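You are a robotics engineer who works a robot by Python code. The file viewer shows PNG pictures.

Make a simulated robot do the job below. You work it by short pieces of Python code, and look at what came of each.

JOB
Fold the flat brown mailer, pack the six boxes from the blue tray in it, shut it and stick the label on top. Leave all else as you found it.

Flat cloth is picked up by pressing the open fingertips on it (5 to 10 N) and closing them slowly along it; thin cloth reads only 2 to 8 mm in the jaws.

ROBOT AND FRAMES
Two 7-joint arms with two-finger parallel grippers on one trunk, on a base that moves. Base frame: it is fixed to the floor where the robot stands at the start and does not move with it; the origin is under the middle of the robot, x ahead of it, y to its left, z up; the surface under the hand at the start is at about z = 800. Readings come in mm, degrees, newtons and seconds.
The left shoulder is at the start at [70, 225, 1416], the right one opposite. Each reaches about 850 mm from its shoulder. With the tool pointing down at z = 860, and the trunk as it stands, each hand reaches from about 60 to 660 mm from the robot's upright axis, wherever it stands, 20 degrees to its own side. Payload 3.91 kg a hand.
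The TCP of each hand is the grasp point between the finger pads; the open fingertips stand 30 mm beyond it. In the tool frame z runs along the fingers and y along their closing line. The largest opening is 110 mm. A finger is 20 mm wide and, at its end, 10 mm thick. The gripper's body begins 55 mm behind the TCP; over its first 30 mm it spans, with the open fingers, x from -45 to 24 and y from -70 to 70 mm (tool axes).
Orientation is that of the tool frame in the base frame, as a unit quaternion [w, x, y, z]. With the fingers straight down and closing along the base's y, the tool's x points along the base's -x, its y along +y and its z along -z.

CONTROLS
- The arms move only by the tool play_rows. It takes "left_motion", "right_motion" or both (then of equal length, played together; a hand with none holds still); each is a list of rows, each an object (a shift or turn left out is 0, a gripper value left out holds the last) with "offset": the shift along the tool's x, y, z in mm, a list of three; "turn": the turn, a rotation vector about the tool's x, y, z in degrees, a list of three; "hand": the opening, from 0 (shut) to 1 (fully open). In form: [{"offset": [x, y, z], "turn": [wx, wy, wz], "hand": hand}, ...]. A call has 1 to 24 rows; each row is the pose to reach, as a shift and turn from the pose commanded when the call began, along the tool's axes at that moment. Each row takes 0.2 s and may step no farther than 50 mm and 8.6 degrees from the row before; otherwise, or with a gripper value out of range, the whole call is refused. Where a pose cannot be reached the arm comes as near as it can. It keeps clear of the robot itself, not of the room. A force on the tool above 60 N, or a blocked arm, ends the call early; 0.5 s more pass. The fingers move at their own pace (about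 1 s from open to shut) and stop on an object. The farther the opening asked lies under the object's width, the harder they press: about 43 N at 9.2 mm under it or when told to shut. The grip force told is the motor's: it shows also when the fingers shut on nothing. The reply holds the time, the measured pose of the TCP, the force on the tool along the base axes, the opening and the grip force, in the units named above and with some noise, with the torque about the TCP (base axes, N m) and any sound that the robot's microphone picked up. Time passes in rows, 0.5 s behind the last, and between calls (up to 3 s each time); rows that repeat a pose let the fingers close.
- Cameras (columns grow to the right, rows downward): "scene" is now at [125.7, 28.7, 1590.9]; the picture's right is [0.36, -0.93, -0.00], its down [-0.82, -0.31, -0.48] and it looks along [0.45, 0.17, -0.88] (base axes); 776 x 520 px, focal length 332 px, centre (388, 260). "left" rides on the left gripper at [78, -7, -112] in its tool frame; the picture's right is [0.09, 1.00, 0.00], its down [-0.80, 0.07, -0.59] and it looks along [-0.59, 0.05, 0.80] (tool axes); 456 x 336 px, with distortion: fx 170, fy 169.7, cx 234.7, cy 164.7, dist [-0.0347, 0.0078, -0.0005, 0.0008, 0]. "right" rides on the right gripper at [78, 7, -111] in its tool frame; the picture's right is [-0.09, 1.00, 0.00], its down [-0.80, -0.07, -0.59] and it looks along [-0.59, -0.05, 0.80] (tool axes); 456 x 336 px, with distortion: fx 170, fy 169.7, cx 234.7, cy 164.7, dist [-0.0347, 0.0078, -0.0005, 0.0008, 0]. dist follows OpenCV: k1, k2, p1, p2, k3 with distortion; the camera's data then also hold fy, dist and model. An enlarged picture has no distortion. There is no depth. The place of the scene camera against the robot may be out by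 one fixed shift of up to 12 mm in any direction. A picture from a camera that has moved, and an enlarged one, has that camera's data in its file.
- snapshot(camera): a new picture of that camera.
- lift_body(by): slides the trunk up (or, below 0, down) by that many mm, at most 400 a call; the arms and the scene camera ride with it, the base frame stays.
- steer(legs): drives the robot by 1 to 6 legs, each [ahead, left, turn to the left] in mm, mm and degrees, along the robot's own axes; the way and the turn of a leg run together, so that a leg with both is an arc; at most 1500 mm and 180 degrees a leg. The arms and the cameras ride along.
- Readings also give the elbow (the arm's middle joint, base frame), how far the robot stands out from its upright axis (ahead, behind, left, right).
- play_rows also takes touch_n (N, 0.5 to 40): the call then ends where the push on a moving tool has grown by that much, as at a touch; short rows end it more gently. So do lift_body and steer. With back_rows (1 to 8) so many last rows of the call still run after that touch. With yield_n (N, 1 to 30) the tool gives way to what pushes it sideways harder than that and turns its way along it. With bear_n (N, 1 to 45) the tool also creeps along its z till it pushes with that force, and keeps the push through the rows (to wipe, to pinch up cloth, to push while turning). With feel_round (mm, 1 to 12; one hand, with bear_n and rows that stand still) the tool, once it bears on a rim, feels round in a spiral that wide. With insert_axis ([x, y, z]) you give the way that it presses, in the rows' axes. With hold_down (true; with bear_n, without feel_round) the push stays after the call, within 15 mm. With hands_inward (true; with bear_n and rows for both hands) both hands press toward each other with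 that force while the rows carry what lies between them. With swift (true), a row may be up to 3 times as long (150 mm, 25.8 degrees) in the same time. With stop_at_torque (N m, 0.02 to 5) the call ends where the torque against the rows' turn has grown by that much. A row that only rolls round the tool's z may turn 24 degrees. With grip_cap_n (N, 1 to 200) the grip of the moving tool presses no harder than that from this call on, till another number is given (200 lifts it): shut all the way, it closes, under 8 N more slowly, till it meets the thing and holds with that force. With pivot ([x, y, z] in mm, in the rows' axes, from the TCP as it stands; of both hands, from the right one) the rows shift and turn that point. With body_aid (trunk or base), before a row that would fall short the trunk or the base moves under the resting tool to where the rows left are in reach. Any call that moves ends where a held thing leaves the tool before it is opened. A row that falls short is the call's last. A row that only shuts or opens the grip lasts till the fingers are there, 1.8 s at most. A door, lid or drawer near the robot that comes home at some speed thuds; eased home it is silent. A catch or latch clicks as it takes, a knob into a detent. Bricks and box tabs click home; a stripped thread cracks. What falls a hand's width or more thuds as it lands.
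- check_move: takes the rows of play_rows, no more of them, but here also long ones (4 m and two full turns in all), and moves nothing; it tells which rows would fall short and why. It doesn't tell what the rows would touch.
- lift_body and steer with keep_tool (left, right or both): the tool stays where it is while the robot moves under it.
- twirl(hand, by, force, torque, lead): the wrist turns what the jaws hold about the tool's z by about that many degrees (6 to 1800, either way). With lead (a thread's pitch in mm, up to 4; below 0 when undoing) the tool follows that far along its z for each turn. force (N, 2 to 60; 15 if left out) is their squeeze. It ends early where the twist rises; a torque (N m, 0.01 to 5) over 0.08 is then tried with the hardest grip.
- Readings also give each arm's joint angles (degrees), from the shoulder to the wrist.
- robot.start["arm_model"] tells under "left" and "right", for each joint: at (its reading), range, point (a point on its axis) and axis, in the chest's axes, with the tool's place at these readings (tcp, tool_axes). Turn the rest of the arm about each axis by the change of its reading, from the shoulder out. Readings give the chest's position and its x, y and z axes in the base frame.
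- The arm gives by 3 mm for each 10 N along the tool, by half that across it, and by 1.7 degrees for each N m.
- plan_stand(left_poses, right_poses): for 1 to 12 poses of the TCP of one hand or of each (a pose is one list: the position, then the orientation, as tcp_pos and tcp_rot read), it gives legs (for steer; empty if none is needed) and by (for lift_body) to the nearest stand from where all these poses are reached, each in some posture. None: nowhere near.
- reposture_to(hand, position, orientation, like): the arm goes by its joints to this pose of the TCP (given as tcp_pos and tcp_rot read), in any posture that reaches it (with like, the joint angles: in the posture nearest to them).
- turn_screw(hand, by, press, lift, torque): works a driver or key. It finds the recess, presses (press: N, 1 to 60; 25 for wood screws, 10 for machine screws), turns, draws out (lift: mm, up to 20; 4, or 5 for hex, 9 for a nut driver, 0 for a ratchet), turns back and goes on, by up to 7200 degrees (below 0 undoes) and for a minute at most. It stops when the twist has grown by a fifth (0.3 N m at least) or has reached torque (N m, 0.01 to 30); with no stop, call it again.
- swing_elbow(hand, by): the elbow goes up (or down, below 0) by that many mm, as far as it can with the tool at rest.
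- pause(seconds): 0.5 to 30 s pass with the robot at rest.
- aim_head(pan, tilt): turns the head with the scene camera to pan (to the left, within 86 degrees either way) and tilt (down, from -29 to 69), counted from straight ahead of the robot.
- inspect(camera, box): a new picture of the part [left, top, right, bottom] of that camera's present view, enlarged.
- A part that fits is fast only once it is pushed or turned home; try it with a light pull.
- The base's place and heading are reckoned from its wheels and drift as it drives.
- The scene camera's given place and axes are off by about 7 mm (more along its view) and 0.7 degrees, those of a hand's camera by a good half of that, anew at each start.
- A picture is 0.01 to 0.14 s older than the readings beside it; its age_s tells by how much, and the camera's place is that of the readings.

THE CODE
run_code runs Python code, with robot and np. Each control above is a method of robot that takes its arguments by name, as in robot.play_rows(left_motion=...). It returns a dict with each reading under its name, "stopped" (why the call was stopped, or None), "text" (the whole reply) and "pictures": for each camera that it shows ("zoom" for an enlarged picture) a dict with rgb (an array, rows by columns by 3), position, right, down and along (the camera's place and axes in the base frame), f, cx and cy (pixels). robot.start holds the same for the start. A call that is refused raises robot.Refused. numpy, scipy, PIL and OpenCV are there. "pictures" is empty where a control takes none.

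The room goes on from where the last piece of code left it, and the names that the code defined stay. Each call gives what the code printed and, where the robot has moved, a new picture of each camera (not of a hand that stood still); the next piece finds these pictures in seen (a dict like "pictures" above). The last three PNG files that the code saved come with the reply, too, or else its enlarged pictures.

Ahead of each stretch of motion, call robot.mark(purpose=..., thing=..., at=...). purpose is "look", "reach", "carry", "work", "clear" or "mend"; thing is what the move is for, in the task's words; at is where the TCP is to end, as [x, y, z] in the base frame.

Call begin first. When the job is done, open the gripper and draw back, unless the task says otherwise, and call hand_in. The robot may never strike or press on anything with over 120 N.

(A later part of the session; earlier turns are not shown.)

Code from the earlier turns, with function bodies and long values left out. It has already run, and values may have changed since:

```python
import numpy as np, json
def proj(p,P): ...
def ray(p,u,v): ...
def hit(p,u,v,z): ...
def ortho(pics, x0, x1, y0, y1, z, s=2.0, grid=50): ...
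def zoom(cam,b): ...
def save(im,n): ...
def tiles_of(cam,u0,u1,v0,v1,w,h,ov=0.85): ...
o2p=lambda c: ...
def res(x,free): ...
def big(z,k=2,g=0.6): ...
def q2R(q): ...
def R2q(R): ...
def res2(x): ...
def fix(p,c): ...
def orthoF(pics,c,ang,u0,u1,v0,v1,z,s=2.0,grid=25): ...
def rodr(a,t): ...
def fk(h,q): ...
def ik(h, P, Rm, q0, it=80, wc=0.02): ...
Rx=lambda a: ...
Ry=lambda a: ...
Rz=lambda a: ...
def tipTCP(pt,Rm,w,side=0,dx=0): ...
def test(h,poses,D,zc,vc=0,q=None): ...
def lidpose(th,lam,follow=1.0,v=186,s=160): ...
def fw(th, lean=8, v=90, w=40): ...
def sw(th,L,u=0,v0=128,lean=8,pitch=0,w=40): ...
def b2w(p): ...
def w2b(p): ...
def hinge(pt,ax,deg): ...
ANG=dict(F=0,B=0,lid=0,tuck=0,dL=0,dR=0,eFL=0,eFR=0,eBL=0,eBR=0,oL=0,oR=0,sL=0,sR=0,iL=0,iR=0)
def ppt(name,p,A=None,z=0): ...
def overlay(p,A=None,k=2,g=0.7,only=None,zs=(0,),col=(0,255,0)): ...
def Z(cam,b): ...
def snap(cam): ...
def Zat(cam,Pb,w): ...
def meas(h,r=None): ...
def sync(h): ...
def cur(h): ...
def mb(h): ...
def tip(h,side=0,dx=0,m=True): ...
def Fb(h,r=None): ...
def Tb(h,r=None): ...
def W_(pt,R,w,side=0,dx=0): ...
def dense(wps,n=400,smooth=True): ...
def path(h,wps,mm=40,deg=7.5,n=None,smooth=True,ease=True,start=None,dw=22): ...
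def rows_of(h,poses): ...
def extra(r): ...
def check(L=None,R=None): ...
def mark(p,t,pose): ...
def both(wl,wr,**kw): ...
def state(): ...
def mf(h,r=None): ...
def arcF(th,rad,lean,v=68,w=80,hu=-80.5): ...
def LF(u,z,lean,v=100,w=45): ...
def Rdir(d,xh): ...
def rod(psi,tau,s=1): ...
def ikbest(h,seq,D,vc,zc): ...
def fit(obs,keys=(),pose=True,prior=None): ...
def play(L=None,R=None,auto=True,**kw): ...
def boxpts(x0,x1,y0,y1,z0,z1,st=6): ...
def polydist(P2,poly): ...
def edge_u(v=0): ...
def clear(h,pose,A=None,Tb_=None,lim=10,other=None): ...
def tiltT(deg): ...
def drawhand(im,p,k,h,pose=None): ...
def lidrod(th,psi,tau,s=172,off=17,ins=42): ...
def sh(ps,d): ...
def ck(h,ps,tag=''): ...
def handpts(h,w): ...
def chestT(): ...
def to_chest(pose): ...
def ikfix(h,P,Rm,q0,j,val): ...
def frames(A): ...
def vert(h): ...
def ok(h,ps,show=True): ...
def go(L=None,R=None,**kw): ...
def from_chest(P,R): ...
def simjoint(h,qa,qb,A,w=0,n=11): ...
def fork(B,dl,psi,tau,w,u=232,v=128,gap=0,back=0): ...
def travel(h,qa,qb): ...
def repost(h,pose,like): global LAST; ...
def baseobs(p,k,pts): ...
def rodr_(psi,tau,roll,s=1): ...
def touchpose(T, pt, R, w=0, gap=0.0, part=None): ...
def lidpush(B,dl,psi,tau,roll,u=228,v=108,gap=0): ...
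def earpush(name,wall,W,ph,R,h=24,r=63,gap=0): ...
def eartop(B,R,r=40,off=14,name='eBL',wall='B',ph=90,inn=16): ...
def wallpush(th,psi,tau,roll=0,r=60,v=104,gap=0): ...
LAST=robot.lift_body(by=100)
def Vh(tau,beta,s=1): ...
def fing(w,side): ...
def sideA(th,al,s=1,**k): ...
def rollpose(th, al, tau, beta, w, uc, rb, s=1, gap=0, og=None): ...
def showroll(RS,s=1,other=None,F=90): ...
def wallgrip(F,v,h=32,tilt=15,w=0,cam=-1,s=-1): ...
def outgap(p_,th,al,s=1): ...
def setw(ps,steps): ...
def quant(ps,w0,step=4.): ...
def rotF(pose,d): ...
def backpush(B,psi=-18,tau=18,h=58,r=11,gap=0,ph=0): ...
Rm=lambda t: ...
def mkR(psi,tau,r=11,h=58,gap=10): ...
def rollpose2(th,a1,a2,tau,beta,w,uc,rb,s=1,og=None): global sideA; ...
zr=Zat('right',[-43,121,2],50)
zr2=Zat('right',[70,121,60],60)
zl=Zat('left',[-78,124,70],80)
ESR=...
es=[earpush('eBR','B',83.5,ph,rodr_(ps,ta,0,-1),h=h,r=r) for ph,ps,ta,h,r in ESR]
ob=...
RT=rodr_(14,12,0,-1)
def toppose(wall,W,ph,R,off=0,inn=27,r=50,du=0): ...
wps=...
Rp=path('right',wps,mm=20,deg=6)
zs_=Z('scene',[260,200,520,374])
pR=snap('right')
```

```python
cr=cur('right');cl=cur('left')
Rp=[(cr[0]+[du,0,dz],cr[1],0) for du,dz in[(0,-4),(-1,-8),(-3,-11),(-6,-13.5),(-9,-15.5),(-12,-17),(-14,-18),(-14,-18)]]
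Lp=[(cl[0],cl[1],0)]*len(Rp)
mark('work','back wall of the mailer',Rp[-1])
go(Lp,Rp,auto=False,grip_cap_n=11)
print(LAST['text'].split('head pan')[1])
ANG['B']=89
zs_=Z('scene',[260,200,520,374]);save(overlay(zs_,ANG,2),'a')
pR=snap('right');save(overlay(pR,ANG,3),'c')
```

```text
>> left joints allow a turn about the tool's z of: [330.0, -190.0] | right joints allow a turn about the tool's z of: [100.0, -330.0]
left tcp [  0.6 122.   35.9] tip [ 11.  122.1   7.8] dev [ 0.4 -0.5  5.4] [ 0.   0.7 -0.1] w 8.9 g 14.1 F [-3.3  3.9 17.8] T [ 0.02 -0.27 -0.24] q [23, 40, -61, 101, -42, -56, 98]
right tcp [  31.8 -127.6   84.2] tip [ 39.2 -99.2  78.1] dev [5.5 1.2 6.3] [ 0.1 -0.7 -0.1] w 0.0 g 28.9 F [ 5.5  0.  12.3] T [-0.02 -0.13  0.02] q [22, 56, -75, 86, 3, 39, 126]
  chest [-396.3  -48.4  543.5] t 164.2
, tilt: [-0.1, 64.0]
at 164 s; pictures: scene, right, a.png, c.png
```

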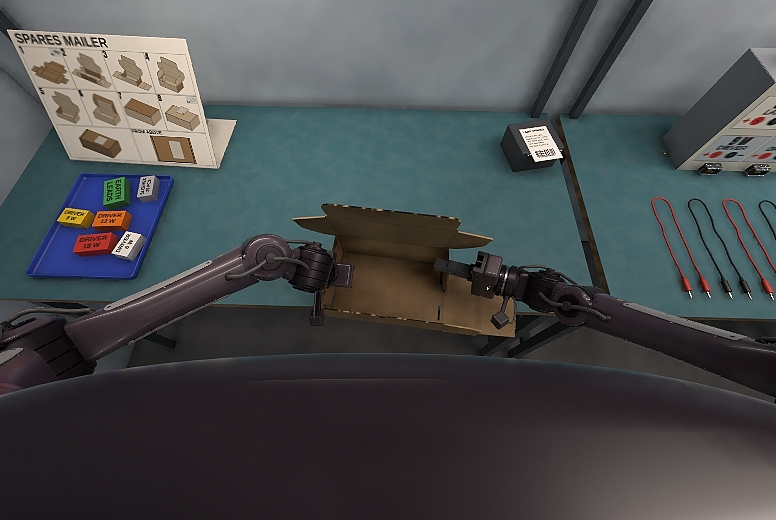

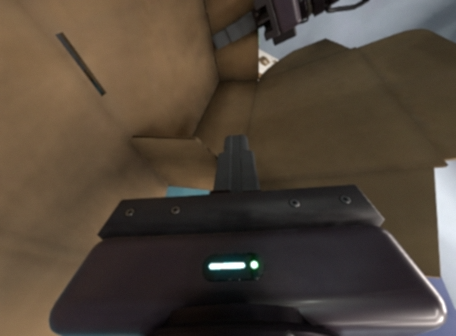

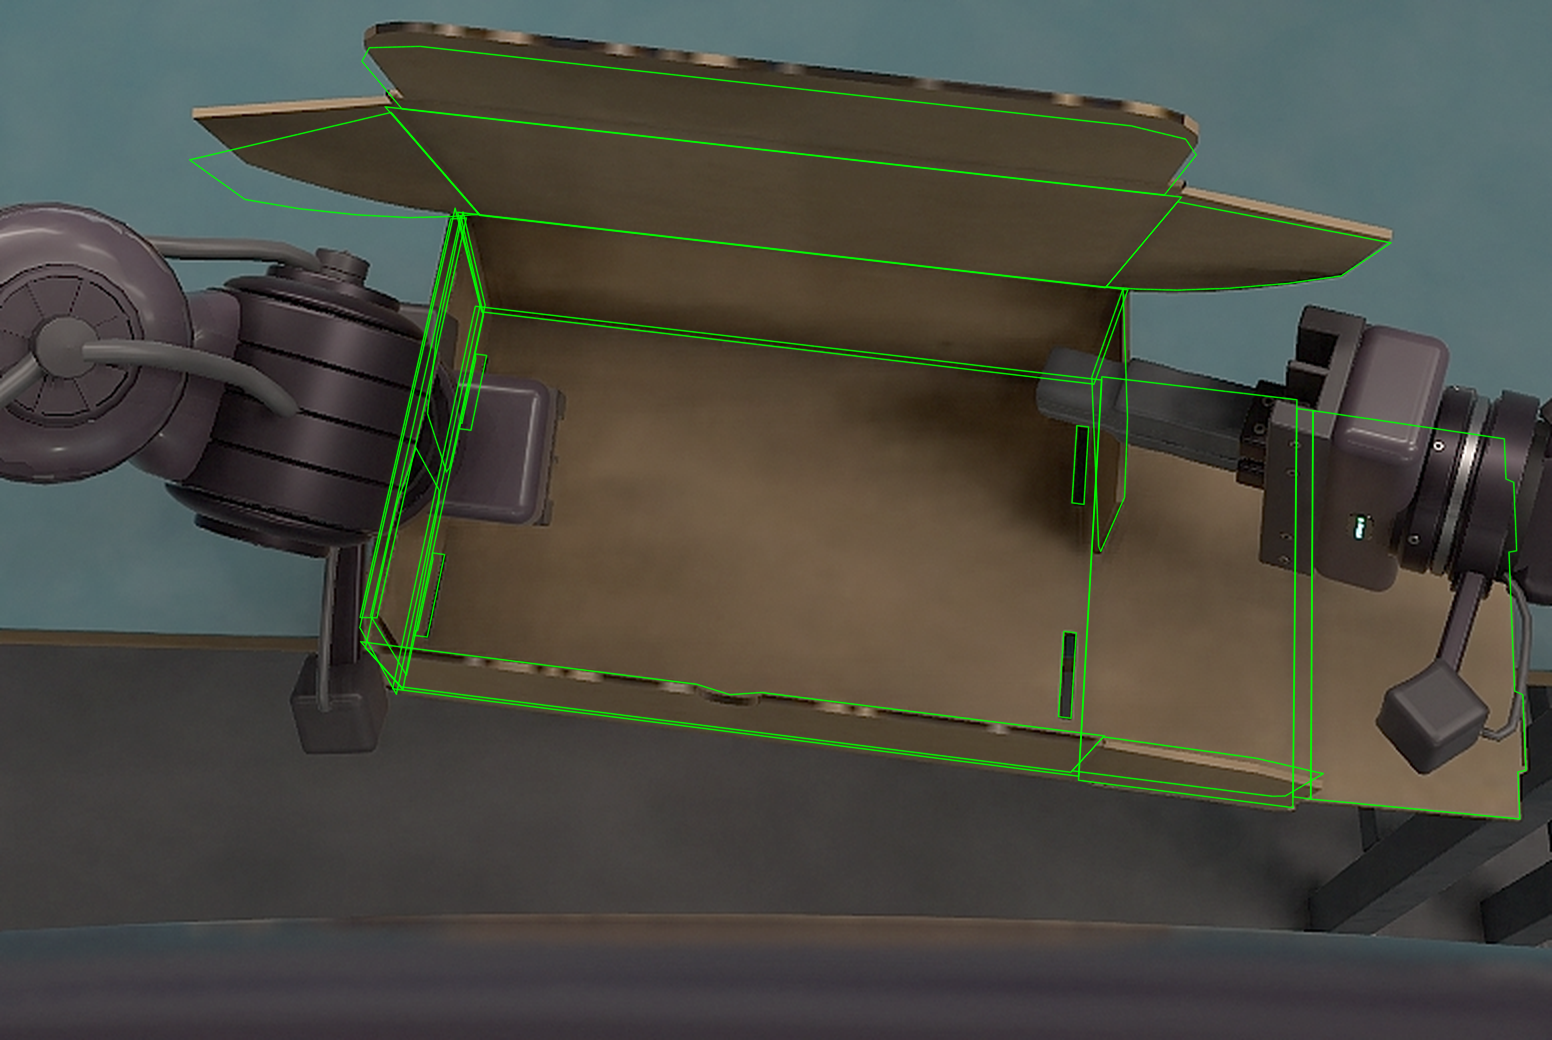

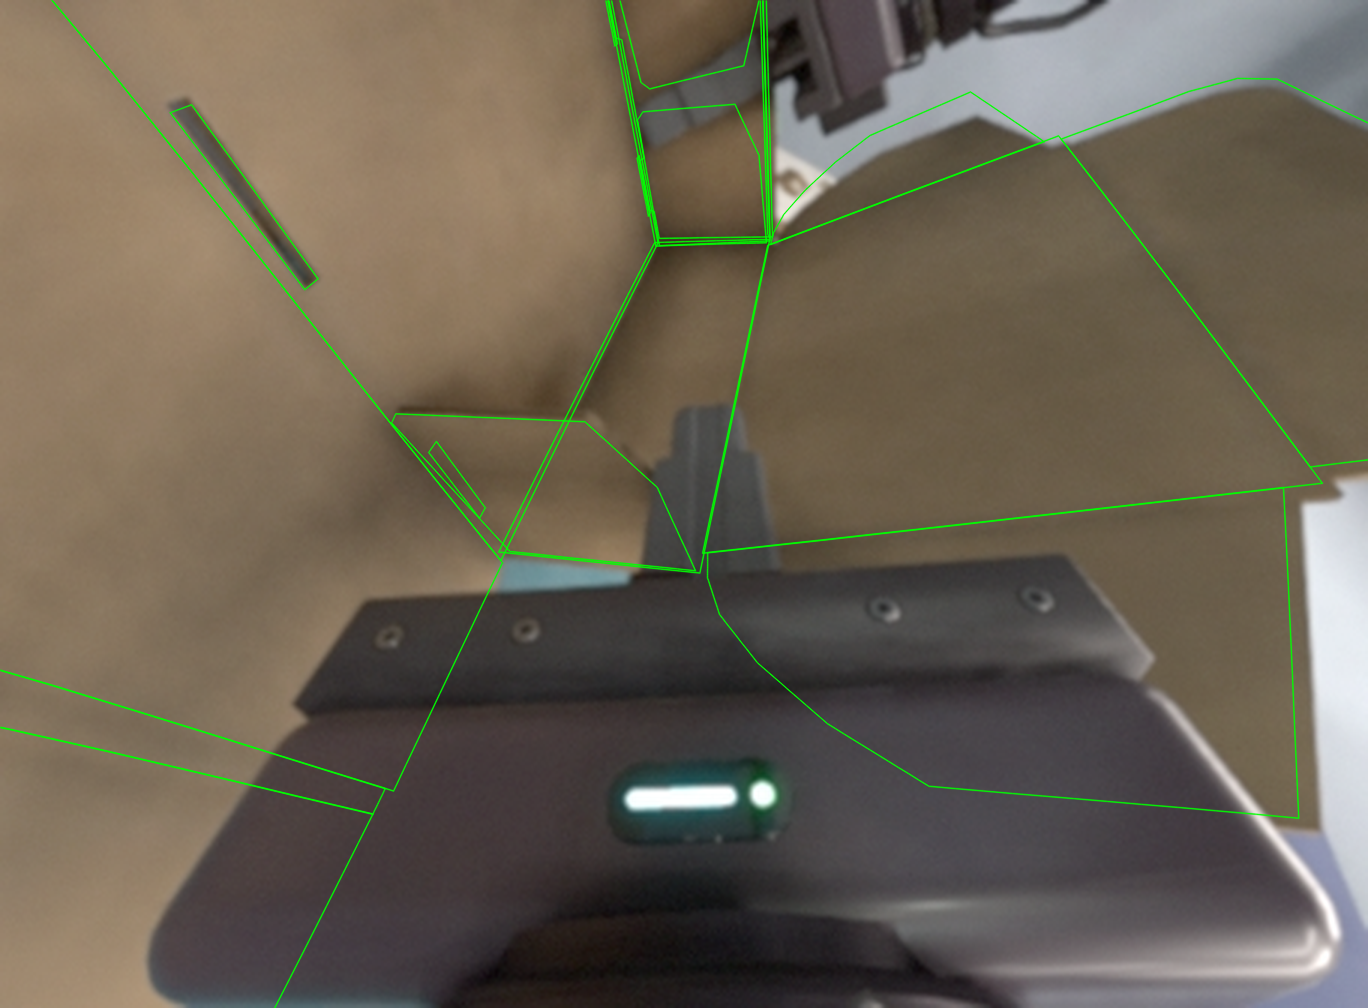

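```python
ANG.update(B=89,lid=18.7,dL=2,eBR=86)
cr=cur('right');m=mb('right')
EFR=[(2,5,30,30),(22,5,30,30),(45,3,30,30),(70,0,30,29),(95,-4,31,28),(120,-8,33,27),(143,-12,35,26),(161,-16,37,26)]
es=[earpush('eFR','F',84,ph,rodr_(ps,ta,0,-1),h=h) for ph,ps,ta,h in EFR]
for a,p_ in zip(EFR,es):print(a,(p_[0]+p_[1][:,2]*30).round(),clear('right',p_,dict(ANG,eFR=a[0]),lim=12,other=cur('left')))
st0=earpush('eFR','F',84,-3,rodr_(6,29,0,-1),h=32,gap=9)
wps=[W_((38,-112,97),RT,0),W_((-15,-165,104),rodr_(12,16,0,-1),0),W_((-85,-205,98),rodr_(9,22,0,-1),0),W_((-122,-200,66),rodr_(7,27,0,-1),0),st0]
Ra=path('right',wps,mm=34,deg=6)
for p_ in Ra:print((p_[0]+p_[1][:,2]*30).round(0),clear('right',p_,ANG,lim=14))
Rb=path('right',es,mm=17,deg=6,start=st0);print(len(Ra),len(Rb),ok('right',Ra+Rb))
```

```text
(2, 5, 30, 30) [ -95. -189.   27.] f+/eFR:0 f-/eFR:2 hands:257
(22, 5, 30, 30) [ -74. -189.   29.] f+/eFR:0 f-/eFR:3 hands:254
(45, 3, 30, 30) [ -49. -179.   32.] f+/eFR:0 f-/eFR:4 hands:242
(70, 0, 30, 29) [ -29. -157.   33.] f+/eFR:0 f-/eFR:5 hands:220
(95, -4, 31, 28) [ -21. -127.   33.] f+/eFR:-0 f-/eFR:5 hands:191
(120, -8, 33, 27) [ -25. -103.   32.] f+/eFR:-0 f-/eFR:5 hands:167
(143, -12, 35, 26) [-37. -82.  29.] f+/eFR:-0 f-/eFR:4 hands:146
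(161, -16, 37, 26) [-52. -70.  28.] f+/eFR:-0 f-/eFR:3 body/eBR:4 hands:133
[  37. -105.   86.] f-/eBR:3 body/dR:12
[  30. -127.  101.] 
[   7. -148.  104.] 
[ -17. -167.  104.] 
[ -42. -186.  102.] 
[ -69. -201.  100.] 
[ -99. -204.   92.] 
[-121. -201.   70.] 
[-117. -192.   41.] 
[-110. -187.   28.] f+/eFR:12 f-/eFR:14
10 13 True
at 164 s; pictures: scene
```

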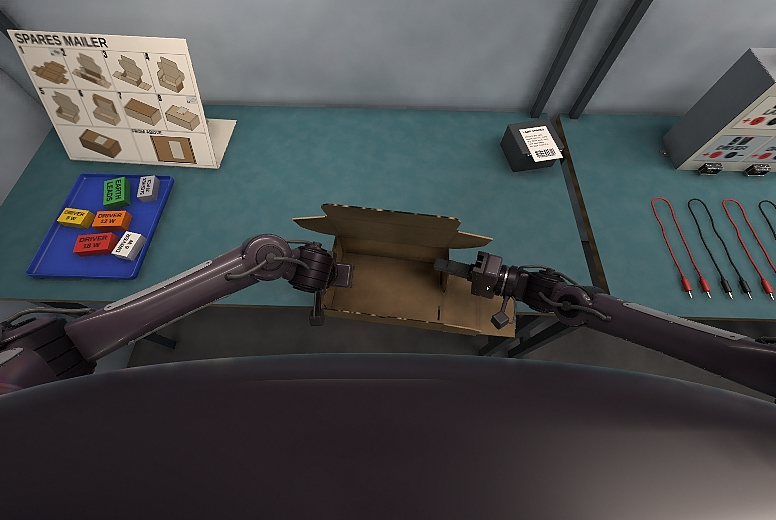

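```python
Ra[0]=W_((39,-100,86),RT,0)
mark('reach','right front ear of the mailer',Ra[-1])
go(None,Ra,auto=False);sync('right')
Rb=path('right',es,mm=17,deg=6)
mark('work','right front ear of the mailer',Rb[-1])
go(None,Rb,auto=False)
ANG['eFR']=161
zs_=Z('scene',[260,200,520,374]);save(overlay(zs_,ANG,2),'a')
pR=snap('right');save(overlay(pR,ANG,3),'c')
```

```text
>> right joints allow a turn about the tool's z of: [60.0, -300.0]
left tcp [  0.7 121.9  35.7] tip [ 11.1 122.    7.6] dev [ 0.4 -0.6  5.2] [ 0.   0.7 -0.1] w 8.9 g 14.3 F [-2.4  5.3 20.7] T [ 0.05  1.08 -0.12] q [23, 40, -62, 101, -42, -56, 98]
right tcp [-111.6 -213.5   43.9] tip [-108.9 -187.4   29.4] dev [0.7 0.1 1.6] [0.1 0.1 0.2] w 0.0 g 29.9 F [ 0.1 -0.5  0.3] T [-0.02 -0.02 -0.06] q [16, 73, -83, 100, -2, 32, 113]
  chest [-396.5  -49.6  543.6] t 166.7
  >> right joints allow a turn about the tool's z of: [70.0, -310.0]
left tcp [  0.8 121.8  35.5] tip [ 11.1 122.    7.3] dev [ 0.5 -0.6  5. ] [0.1 0.9 0.1] w 8.8 g 14.2 F [ 0.5  1.9 13.8] T [ 0.03  0.26 -0.12] q [23, 40, -61, 101, -42, -57, 99]
right tcp [-45.8 -93.5  45.9] tip [-52.4 -70.5  27.8] dev [-0.1 -0.4  0.1] [-0.1  0.2 -0.1] w 0.0 g 30.0 F [ 0.3 -0.7  0.1] T [ 0.03  0.   -0.02] q [41, 51, -87, 91, -34, 21, 109]
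  chest [-394.4  -48.5  542.5] t 169.6
at 170 s; pictures: scene, right, a.png, c.png
```

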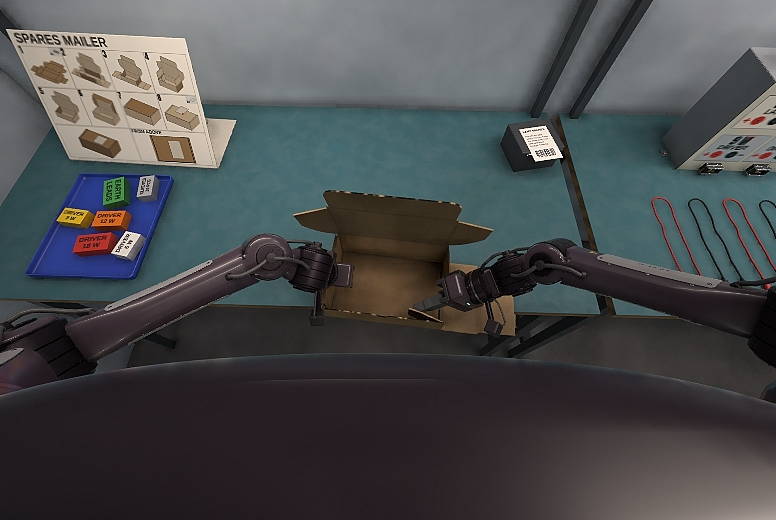

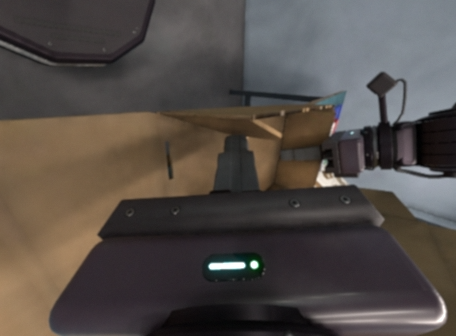

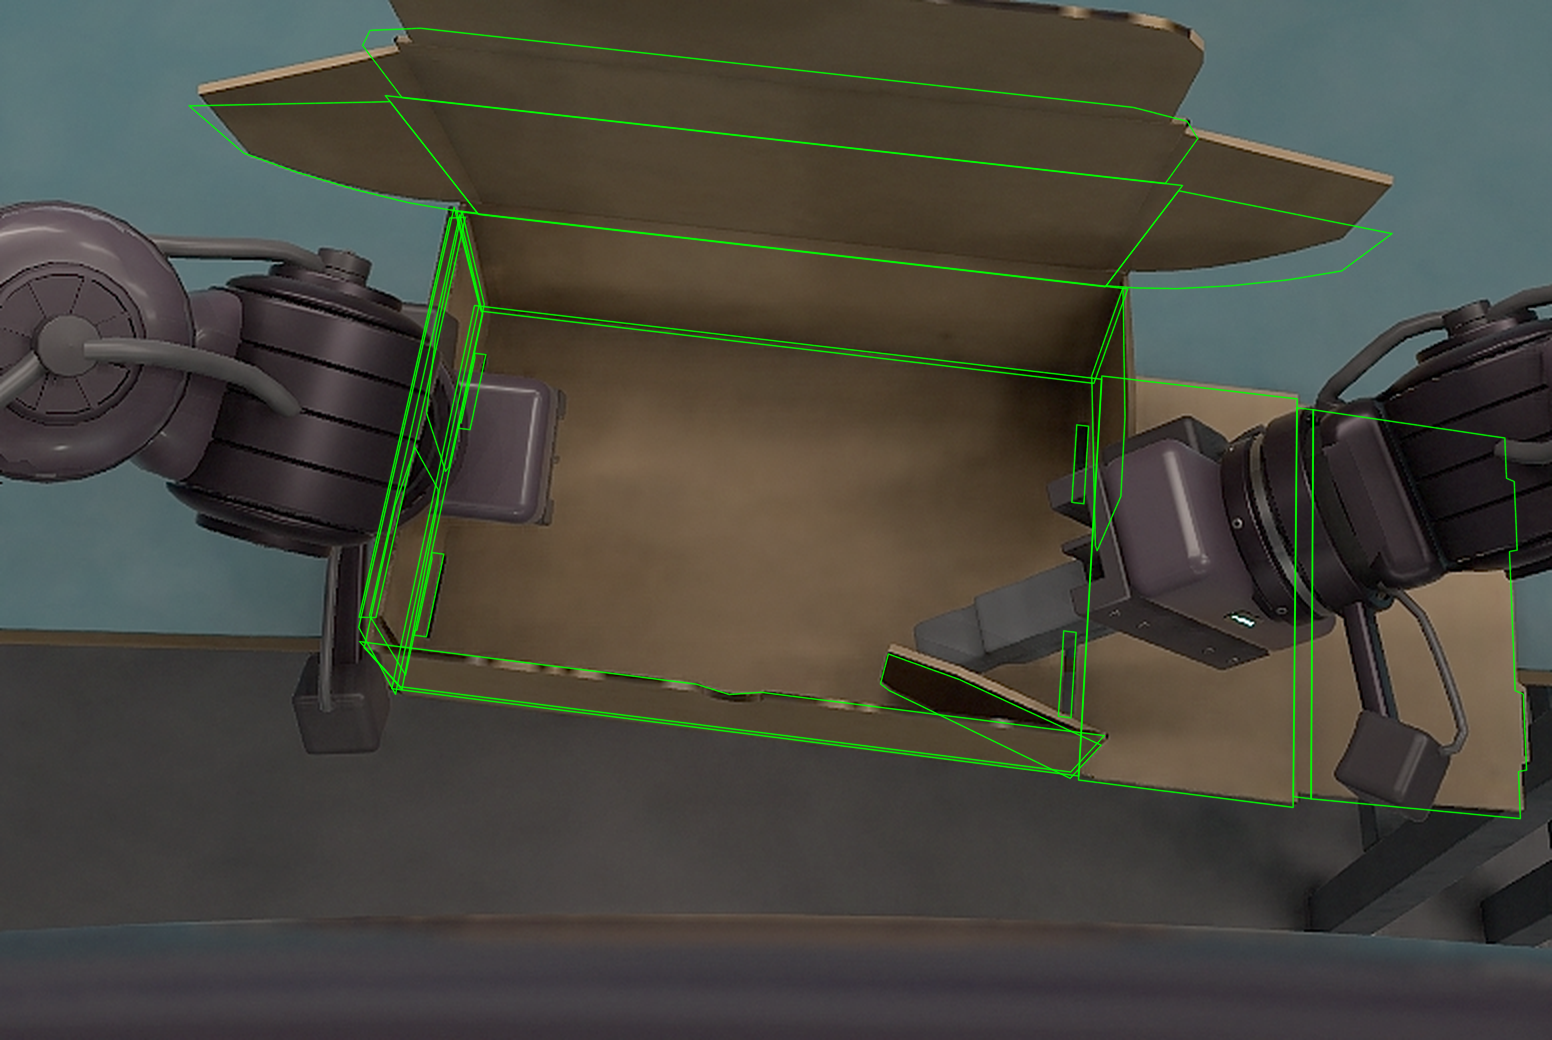

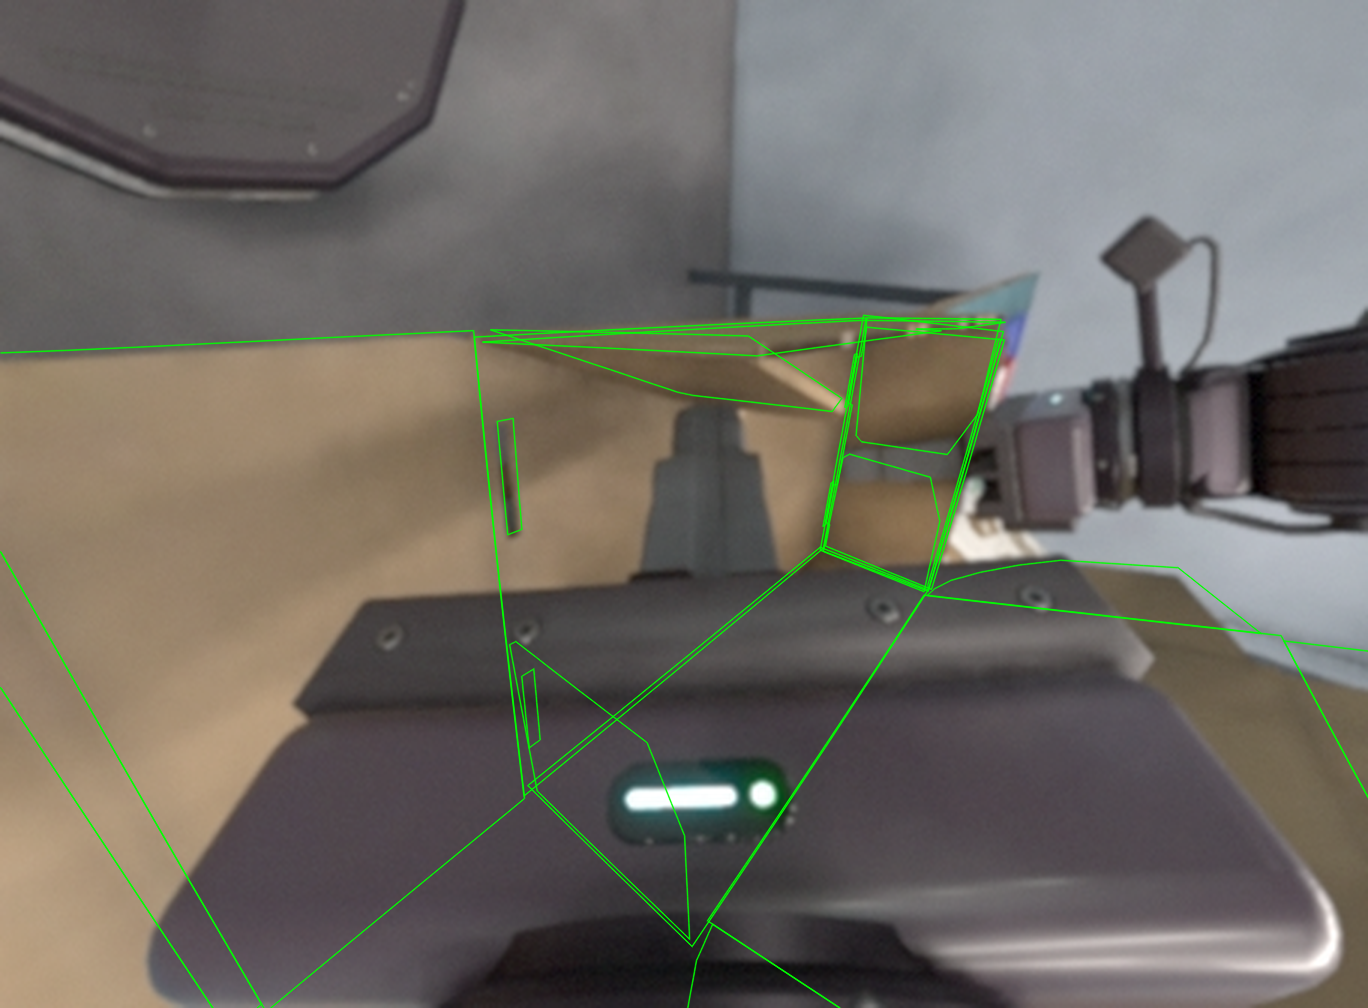

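```python
ANG.update(B=84.3,lid=19,dL=11,eBR=85,F=84.3)
sync('right')
RP_=Vh(90,30,-1);R0_=cur('right')[1]
wps=[earpush('eFR','F',84,128,rodr_(-6,42,0,-1),h=36,r=62),earpush('eFR','F',84,98,Vh(52,8,-1),h=56,r=60,gap=2),W_((-24,-148,92),Vh(66,18,-1),0),W_((-22,-134,100),Vh(82,27,-1),40),W_((-14,-130,84),RP_,40),W_((12,-129,27),RP_,40)]
Rp=path('right',wps,mm=22,deg=7,dw=500)
i_open=int(np.argmax([(p_[0]+p_[1][:,2]*30)[2]>86 for p_ in Rp]))
Rp=setw(Rp,{0:0,i_open:40})
print(len(Rp),i_open,ok('right',Rp))
for p_ in Rp:print((p_[0]+p_[1][:,2]*30).round(0),p_[2],clear('right',p_,dict(ANG,eFR=84),lim=10))
```

```text
15 6 True
[-44. -77.  31.] 0 f+/eFR:-1 f-/eFR:-1 body/eBR:10
[-31. -92.  38.] 0 f+/eFR:-1 f-/eFR:-1
[ -28. -107.   45.] 0 f+/eFR:-1 f-/eFR:-1
[ -27. -122.   53.] 0 f+/eFR:-1 f-/eFR:-1
[ -26. -133.   63.] 0 f+/eFR:-1 f-/eFR:-1
[ -25. -141.   77.] 0 f+/eFR:3 f-/eFR:7
[ -24. -147.   89.] 40 
[ -24. -148.   95.] 40 
[ -23. -141.   98.] 40 
[ -22. -135.  100.] 40 
[ -18. -130.   92.] 40 
[ -10. -130.   74.] 40 
[  -1. -129.   55.] 40 
[   8. -129.   36.] 40 
[  12. -129.   27.] 40
at 170 s; pictures: scene
```

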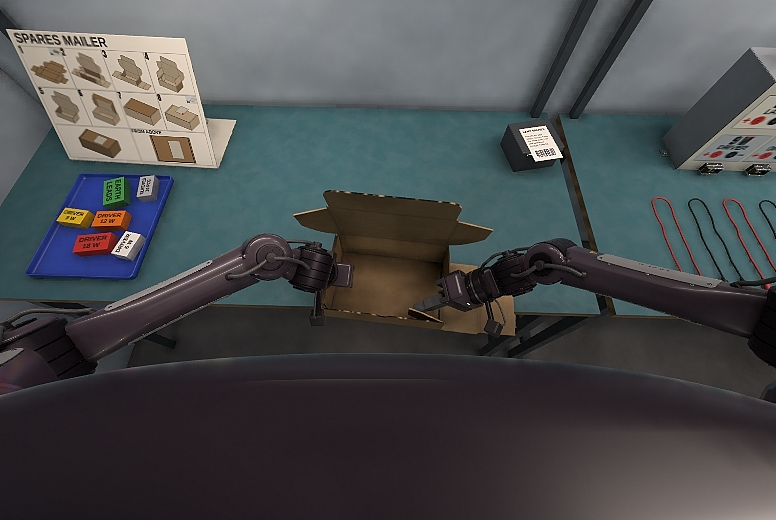

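```python
mark('reach','right ears of the mailer',Rp[-1])
go(None,Rp,auto=False);sync('right')
ANG['eFR']=84
zs_=Z('scene',[260,200,520,374]);save(overlay(zs_,ANG,2),'a')
pR=snap('right');save(overlay(pR,ANG,3),'c')
zl=Zat('left',[0,-126,40],110);save(drawhand(overlay(zl,ANG,2),zl,2,'right'),'b')
```

```text
>> right joints allow a turn about the tool's z of: [190.0, -360.0]
left tcp [  0.4 120.9  35. ] tip [ 10.8 121.1   6.9] dev [ 0.1 -1.6  4.5] [0.  0.7 0. ] w 8.9 g 13.9 F [ 0.7  2.7 16.9] T [ 0.02  0.95 -0.1 ] q [23, 40, -61, 101, -42, -57, 99]
right tcp [  -3.1 -128.6   51.2] tip [  11.9 -128.5   25.2] dev [-0.1  0.4 -1.8] [0.1 0.  0.4] w 40.0 g 0.0 F [ 0.1 -0.2  0.6] T [-0.01 -0.02 -0.02] q [48, 45, -100, 111, -27, -65, 127]
  chest [-395.9  -47.8  542.7] t 173.0
at 173 s; pictures: scene, right, a.png, c.png, b.png
```

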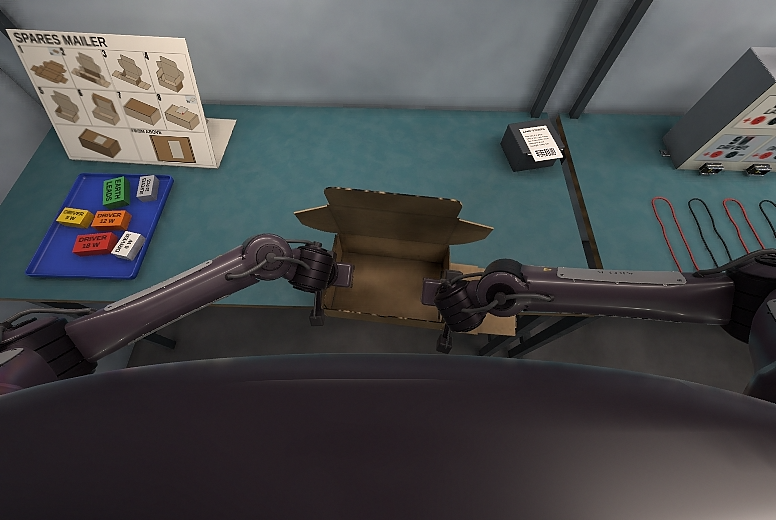

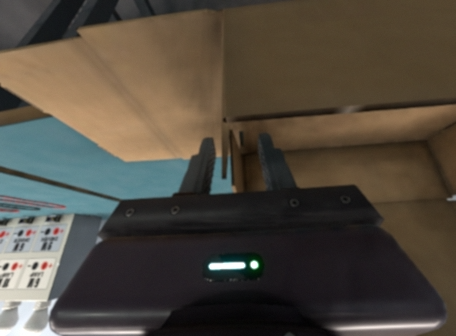

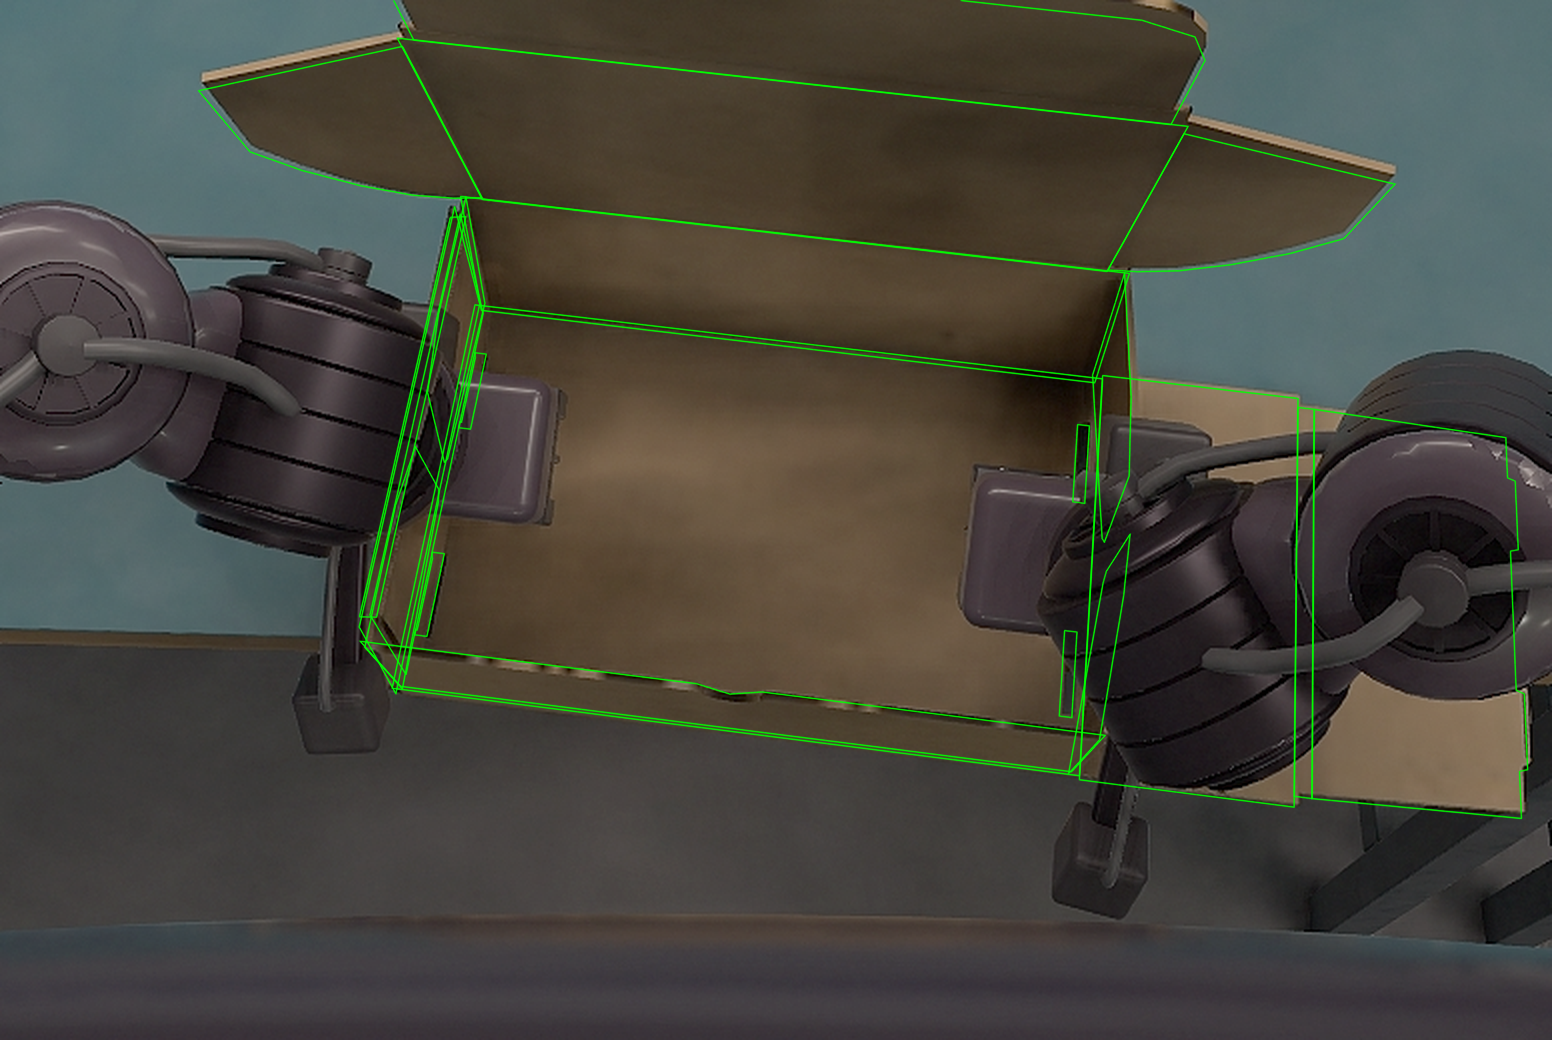

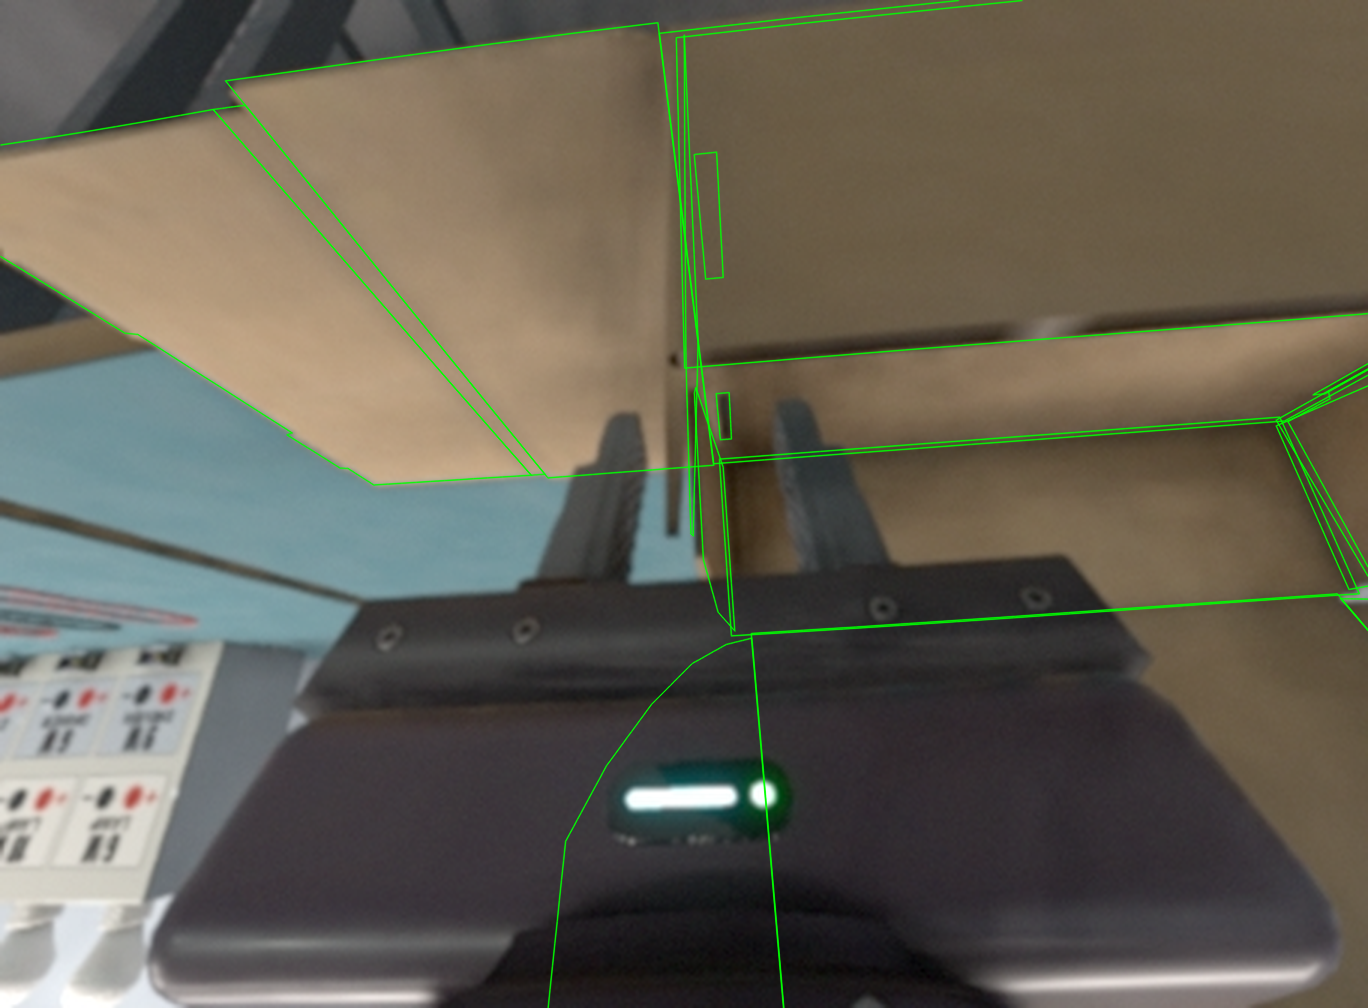

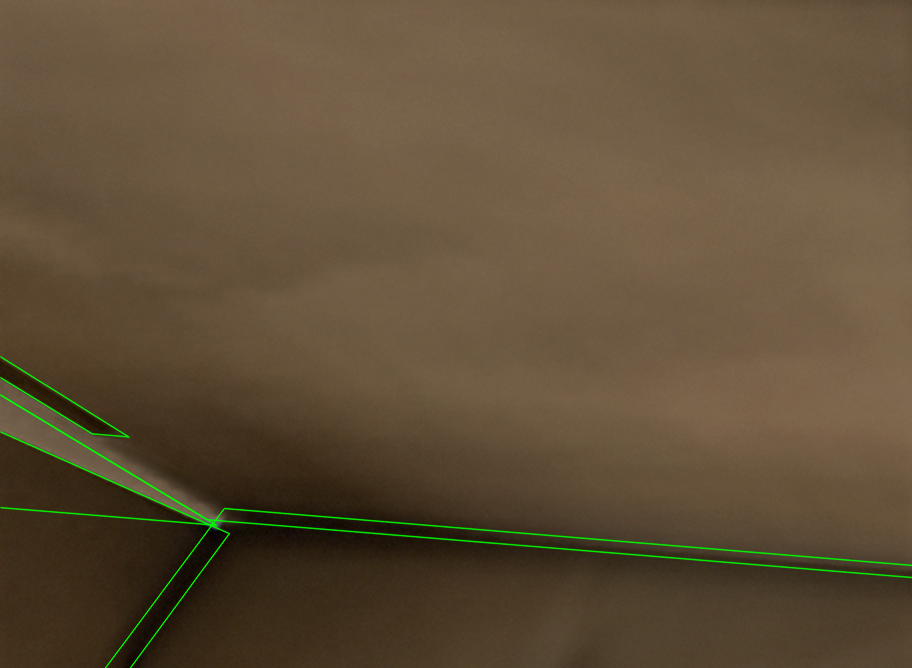

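```python
cr=cur('right');P0=cr[0]+[0,1.6,0]
Rp=[(P0,cr[1],18),(P0,cr[1],0),(P0,cr[1],0)]
mark('work','right ears of the mailer',(P0+[0,0,-8]))
go(None,Rp,auto=False,grip_cap_n=22)
Rp=[(P0+[0,0,-d],cr[1],0) for d in(3,6,9,12,14,14,14)]
go(None,Rp,auto=False)
print(LAST['text'].split('head pan')[1],[ (k,LAST[k]) for k in LAST if 'mean' in k])
ANG.update(F=90,B=90,eFR=89,eBR=89)
zs_=Z('scene',[260,200,520,374]);save(overlay(zs_,ANG,2),'a')
zl=Zat('left',[-60,124,60],200);save(big(zl,2,.6),'b')
```

```text
>> right joints allow a turn about the tool's z of: [190.0, -360.0]
left tcp [  0.4 120.8  34.8] tip [ 10.8 120.8   6.6] dev [ 0.2 -1.7  4.3] [-0.2  0.9 -0. ] w 8.9 g 12.6 F [-2.8  3.4 20.5] T [ 0.07  0.99 -0.04] q [23, 40, -61, 101, -42, -56, 99]
right tcp [  -3.4 -127.3   52.2] tip [  11.6 -127.1   26.2] dev [-0.3 -0.3  1. ] [0.1 0.1 0. ] w 2.4 g 22.5 F [-2.4 -1.1 -0.6] T [-0.06 -0.45 -0.02] q [47, 44, -100, 111, -28, -65, 128]
  chest [-396.1  -48.   542.7] t 175.9
  >> right joints allow a turn about the tool's z of: [180.0, -360.0]
left tcp [  0.4 120.8  34.6] tip [ 10.8 120.8   6.4] dev [ 0.2 -1.7  4.1] [-0.2  0.9 -0. ] w 9.0 g 13.8 F [ 0.8  1.1 12.8] T [ 0.01  0.05 -0.23] q [23, 40, -61, 101, -42, -56, 99]
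right tcp [  -1.5 -126.3   45.4] tip [  13.5 -126.2   19.4] dev [1.6 0.7 8.2] [ 0.2 -0.1 -0.2] w 2.3 g 23.9 F [ 2.5 -2.6 21.1] T [-0.08  0.35  0.12] q [48, 44, -100, 110, -26, -65, 126]
  chest [-396.9  -49.2  542.4] t 177.3
, tilt: [-0.1, 64.0] [('left_mean force', [0.43, 2.87, 15.96]), ('right_mean force', [1.73, -3.61, 22.44])]
at 178 s; pictures: scene, right, a.png, b.png
```

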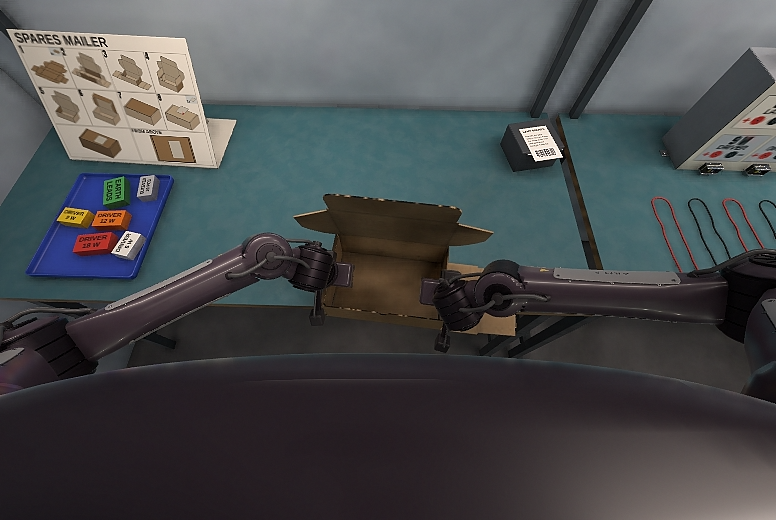

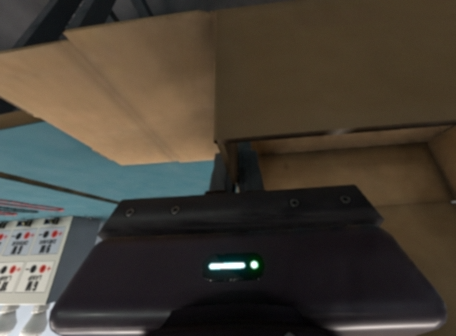

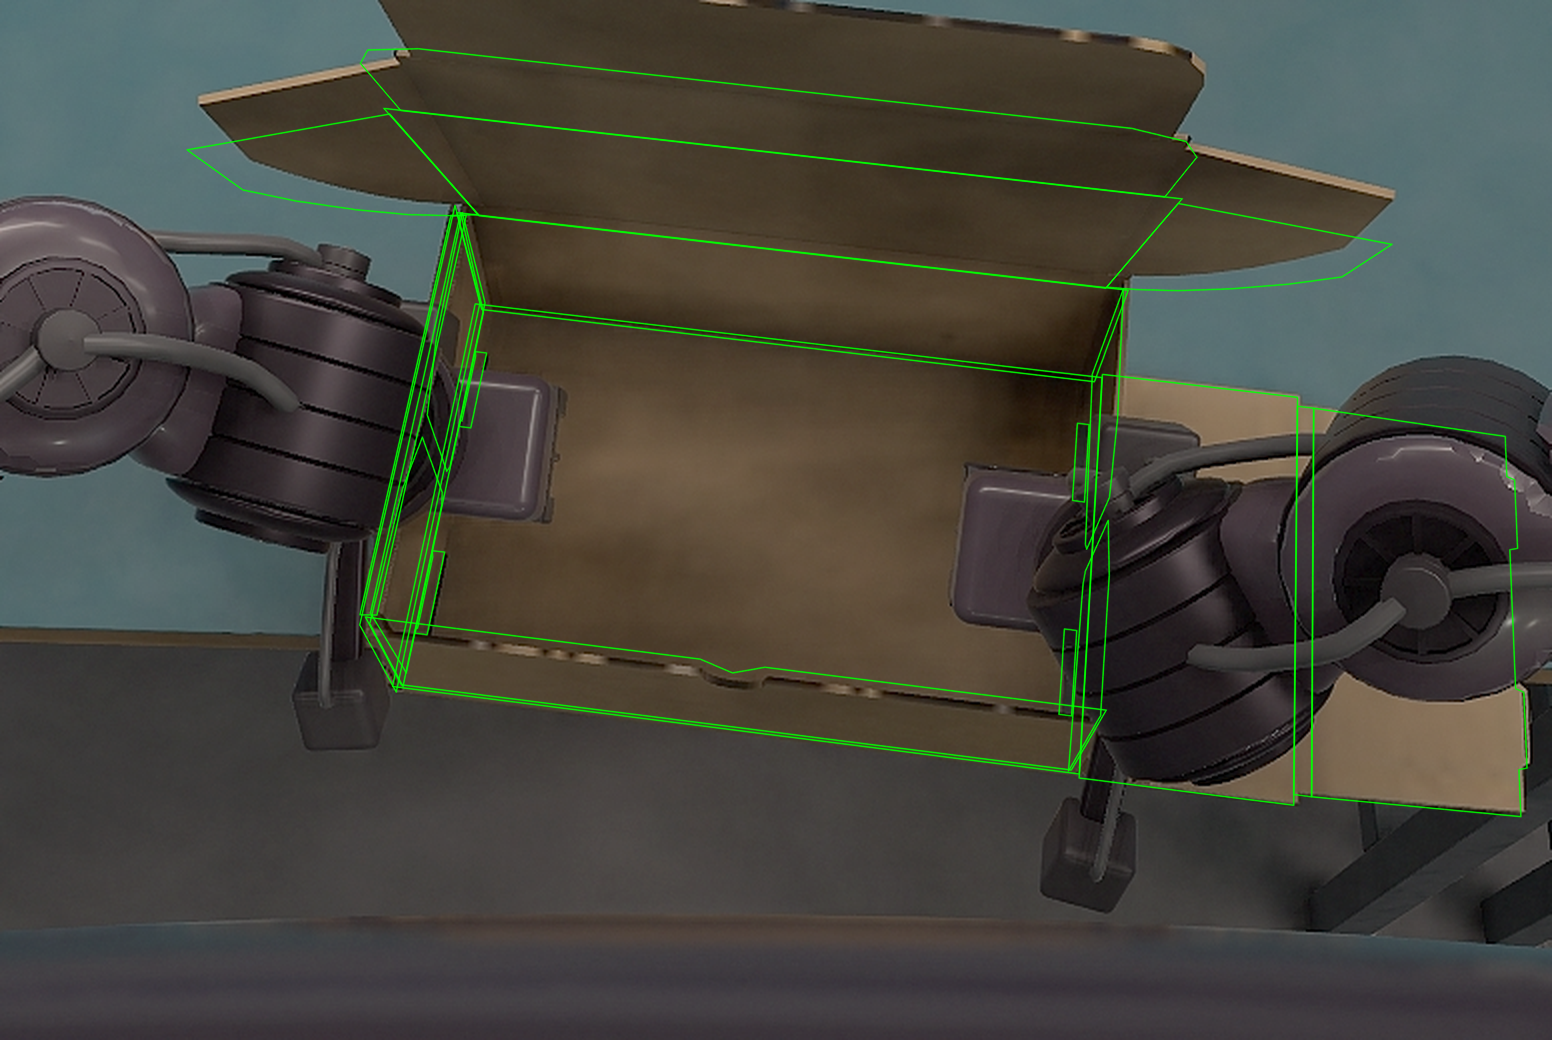

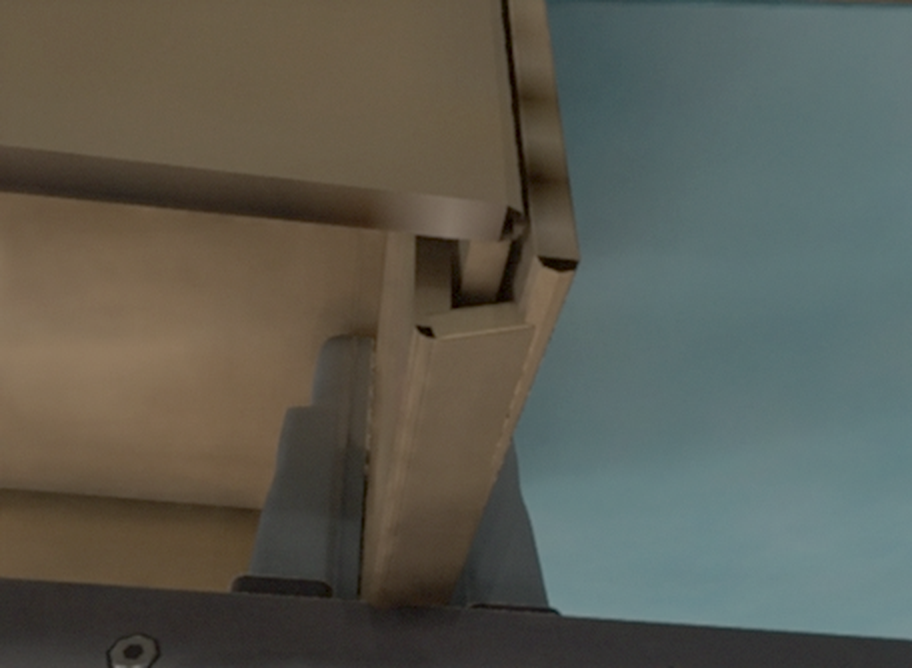

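```python
cr=cur('right');cl=cur('left')
Rp=[(cr[0],cr[1],0)]*2+[(cr[0]+[du,0.6,-d],cr[1],0) for du,d in((-1,1.5),(-2,3),(-3,4.5),(-3,4.5),(-3,4.5))]
mark('work','right ears of the mailer',Rp[-1])
go(None,Rp,auto=False,grip_cap_n=200)
print(LAST['text'].split('head pan')[1],[ (k,LAST[k]) for k in LAST if 'mean' in k])
zs_=Z('scene',[260,200,520,374]);save(overlay(zs_,ANG,2),'a')
zl=Zat('left',[-60,124,60],200);save(big(zl,2,.6),'b')
zr=Zat('right',[43,121,5],70);save(big(zr,2,.5),'c')
```

```text
>> right joints allow a turn about the tool's z of: [180.0, -360.0]
left tcp [  1.  121.4  34.5] tip [ 11.3 121.4   6.3] dev [ 0.7 -1.1  4. ] [-0.2  0.9 -0. ] w 9.3 g 13.6 F [-3.   3.4 19.9] T [0.11 1.03 0.  ] q [23, 40, -61, 101, -42, -56, 99]
right tcp [  -2.  -126.1   45.5] tip [  13.2 -125.9   19.7] dev [ 4.   0.3 12.8] [ 0.3 -0.6 -0.4] w 2.5 g 42.8 F [ 7.7 -2.  25.4] T [-0.03 -0.26  0.06] q [48, 44, -102, 110, -24, -65, 126]
  chest [-396.8  -49.4  542.4] t 179.0
, tilt: [-0.1, 64.0] [('left_mean force', [0.97, 2.02, 15.17]), ('right_mean force', [3.87, -4.94, 28.18])]
at 179 s; pictures: scene, a.png, b.png, c.png
```

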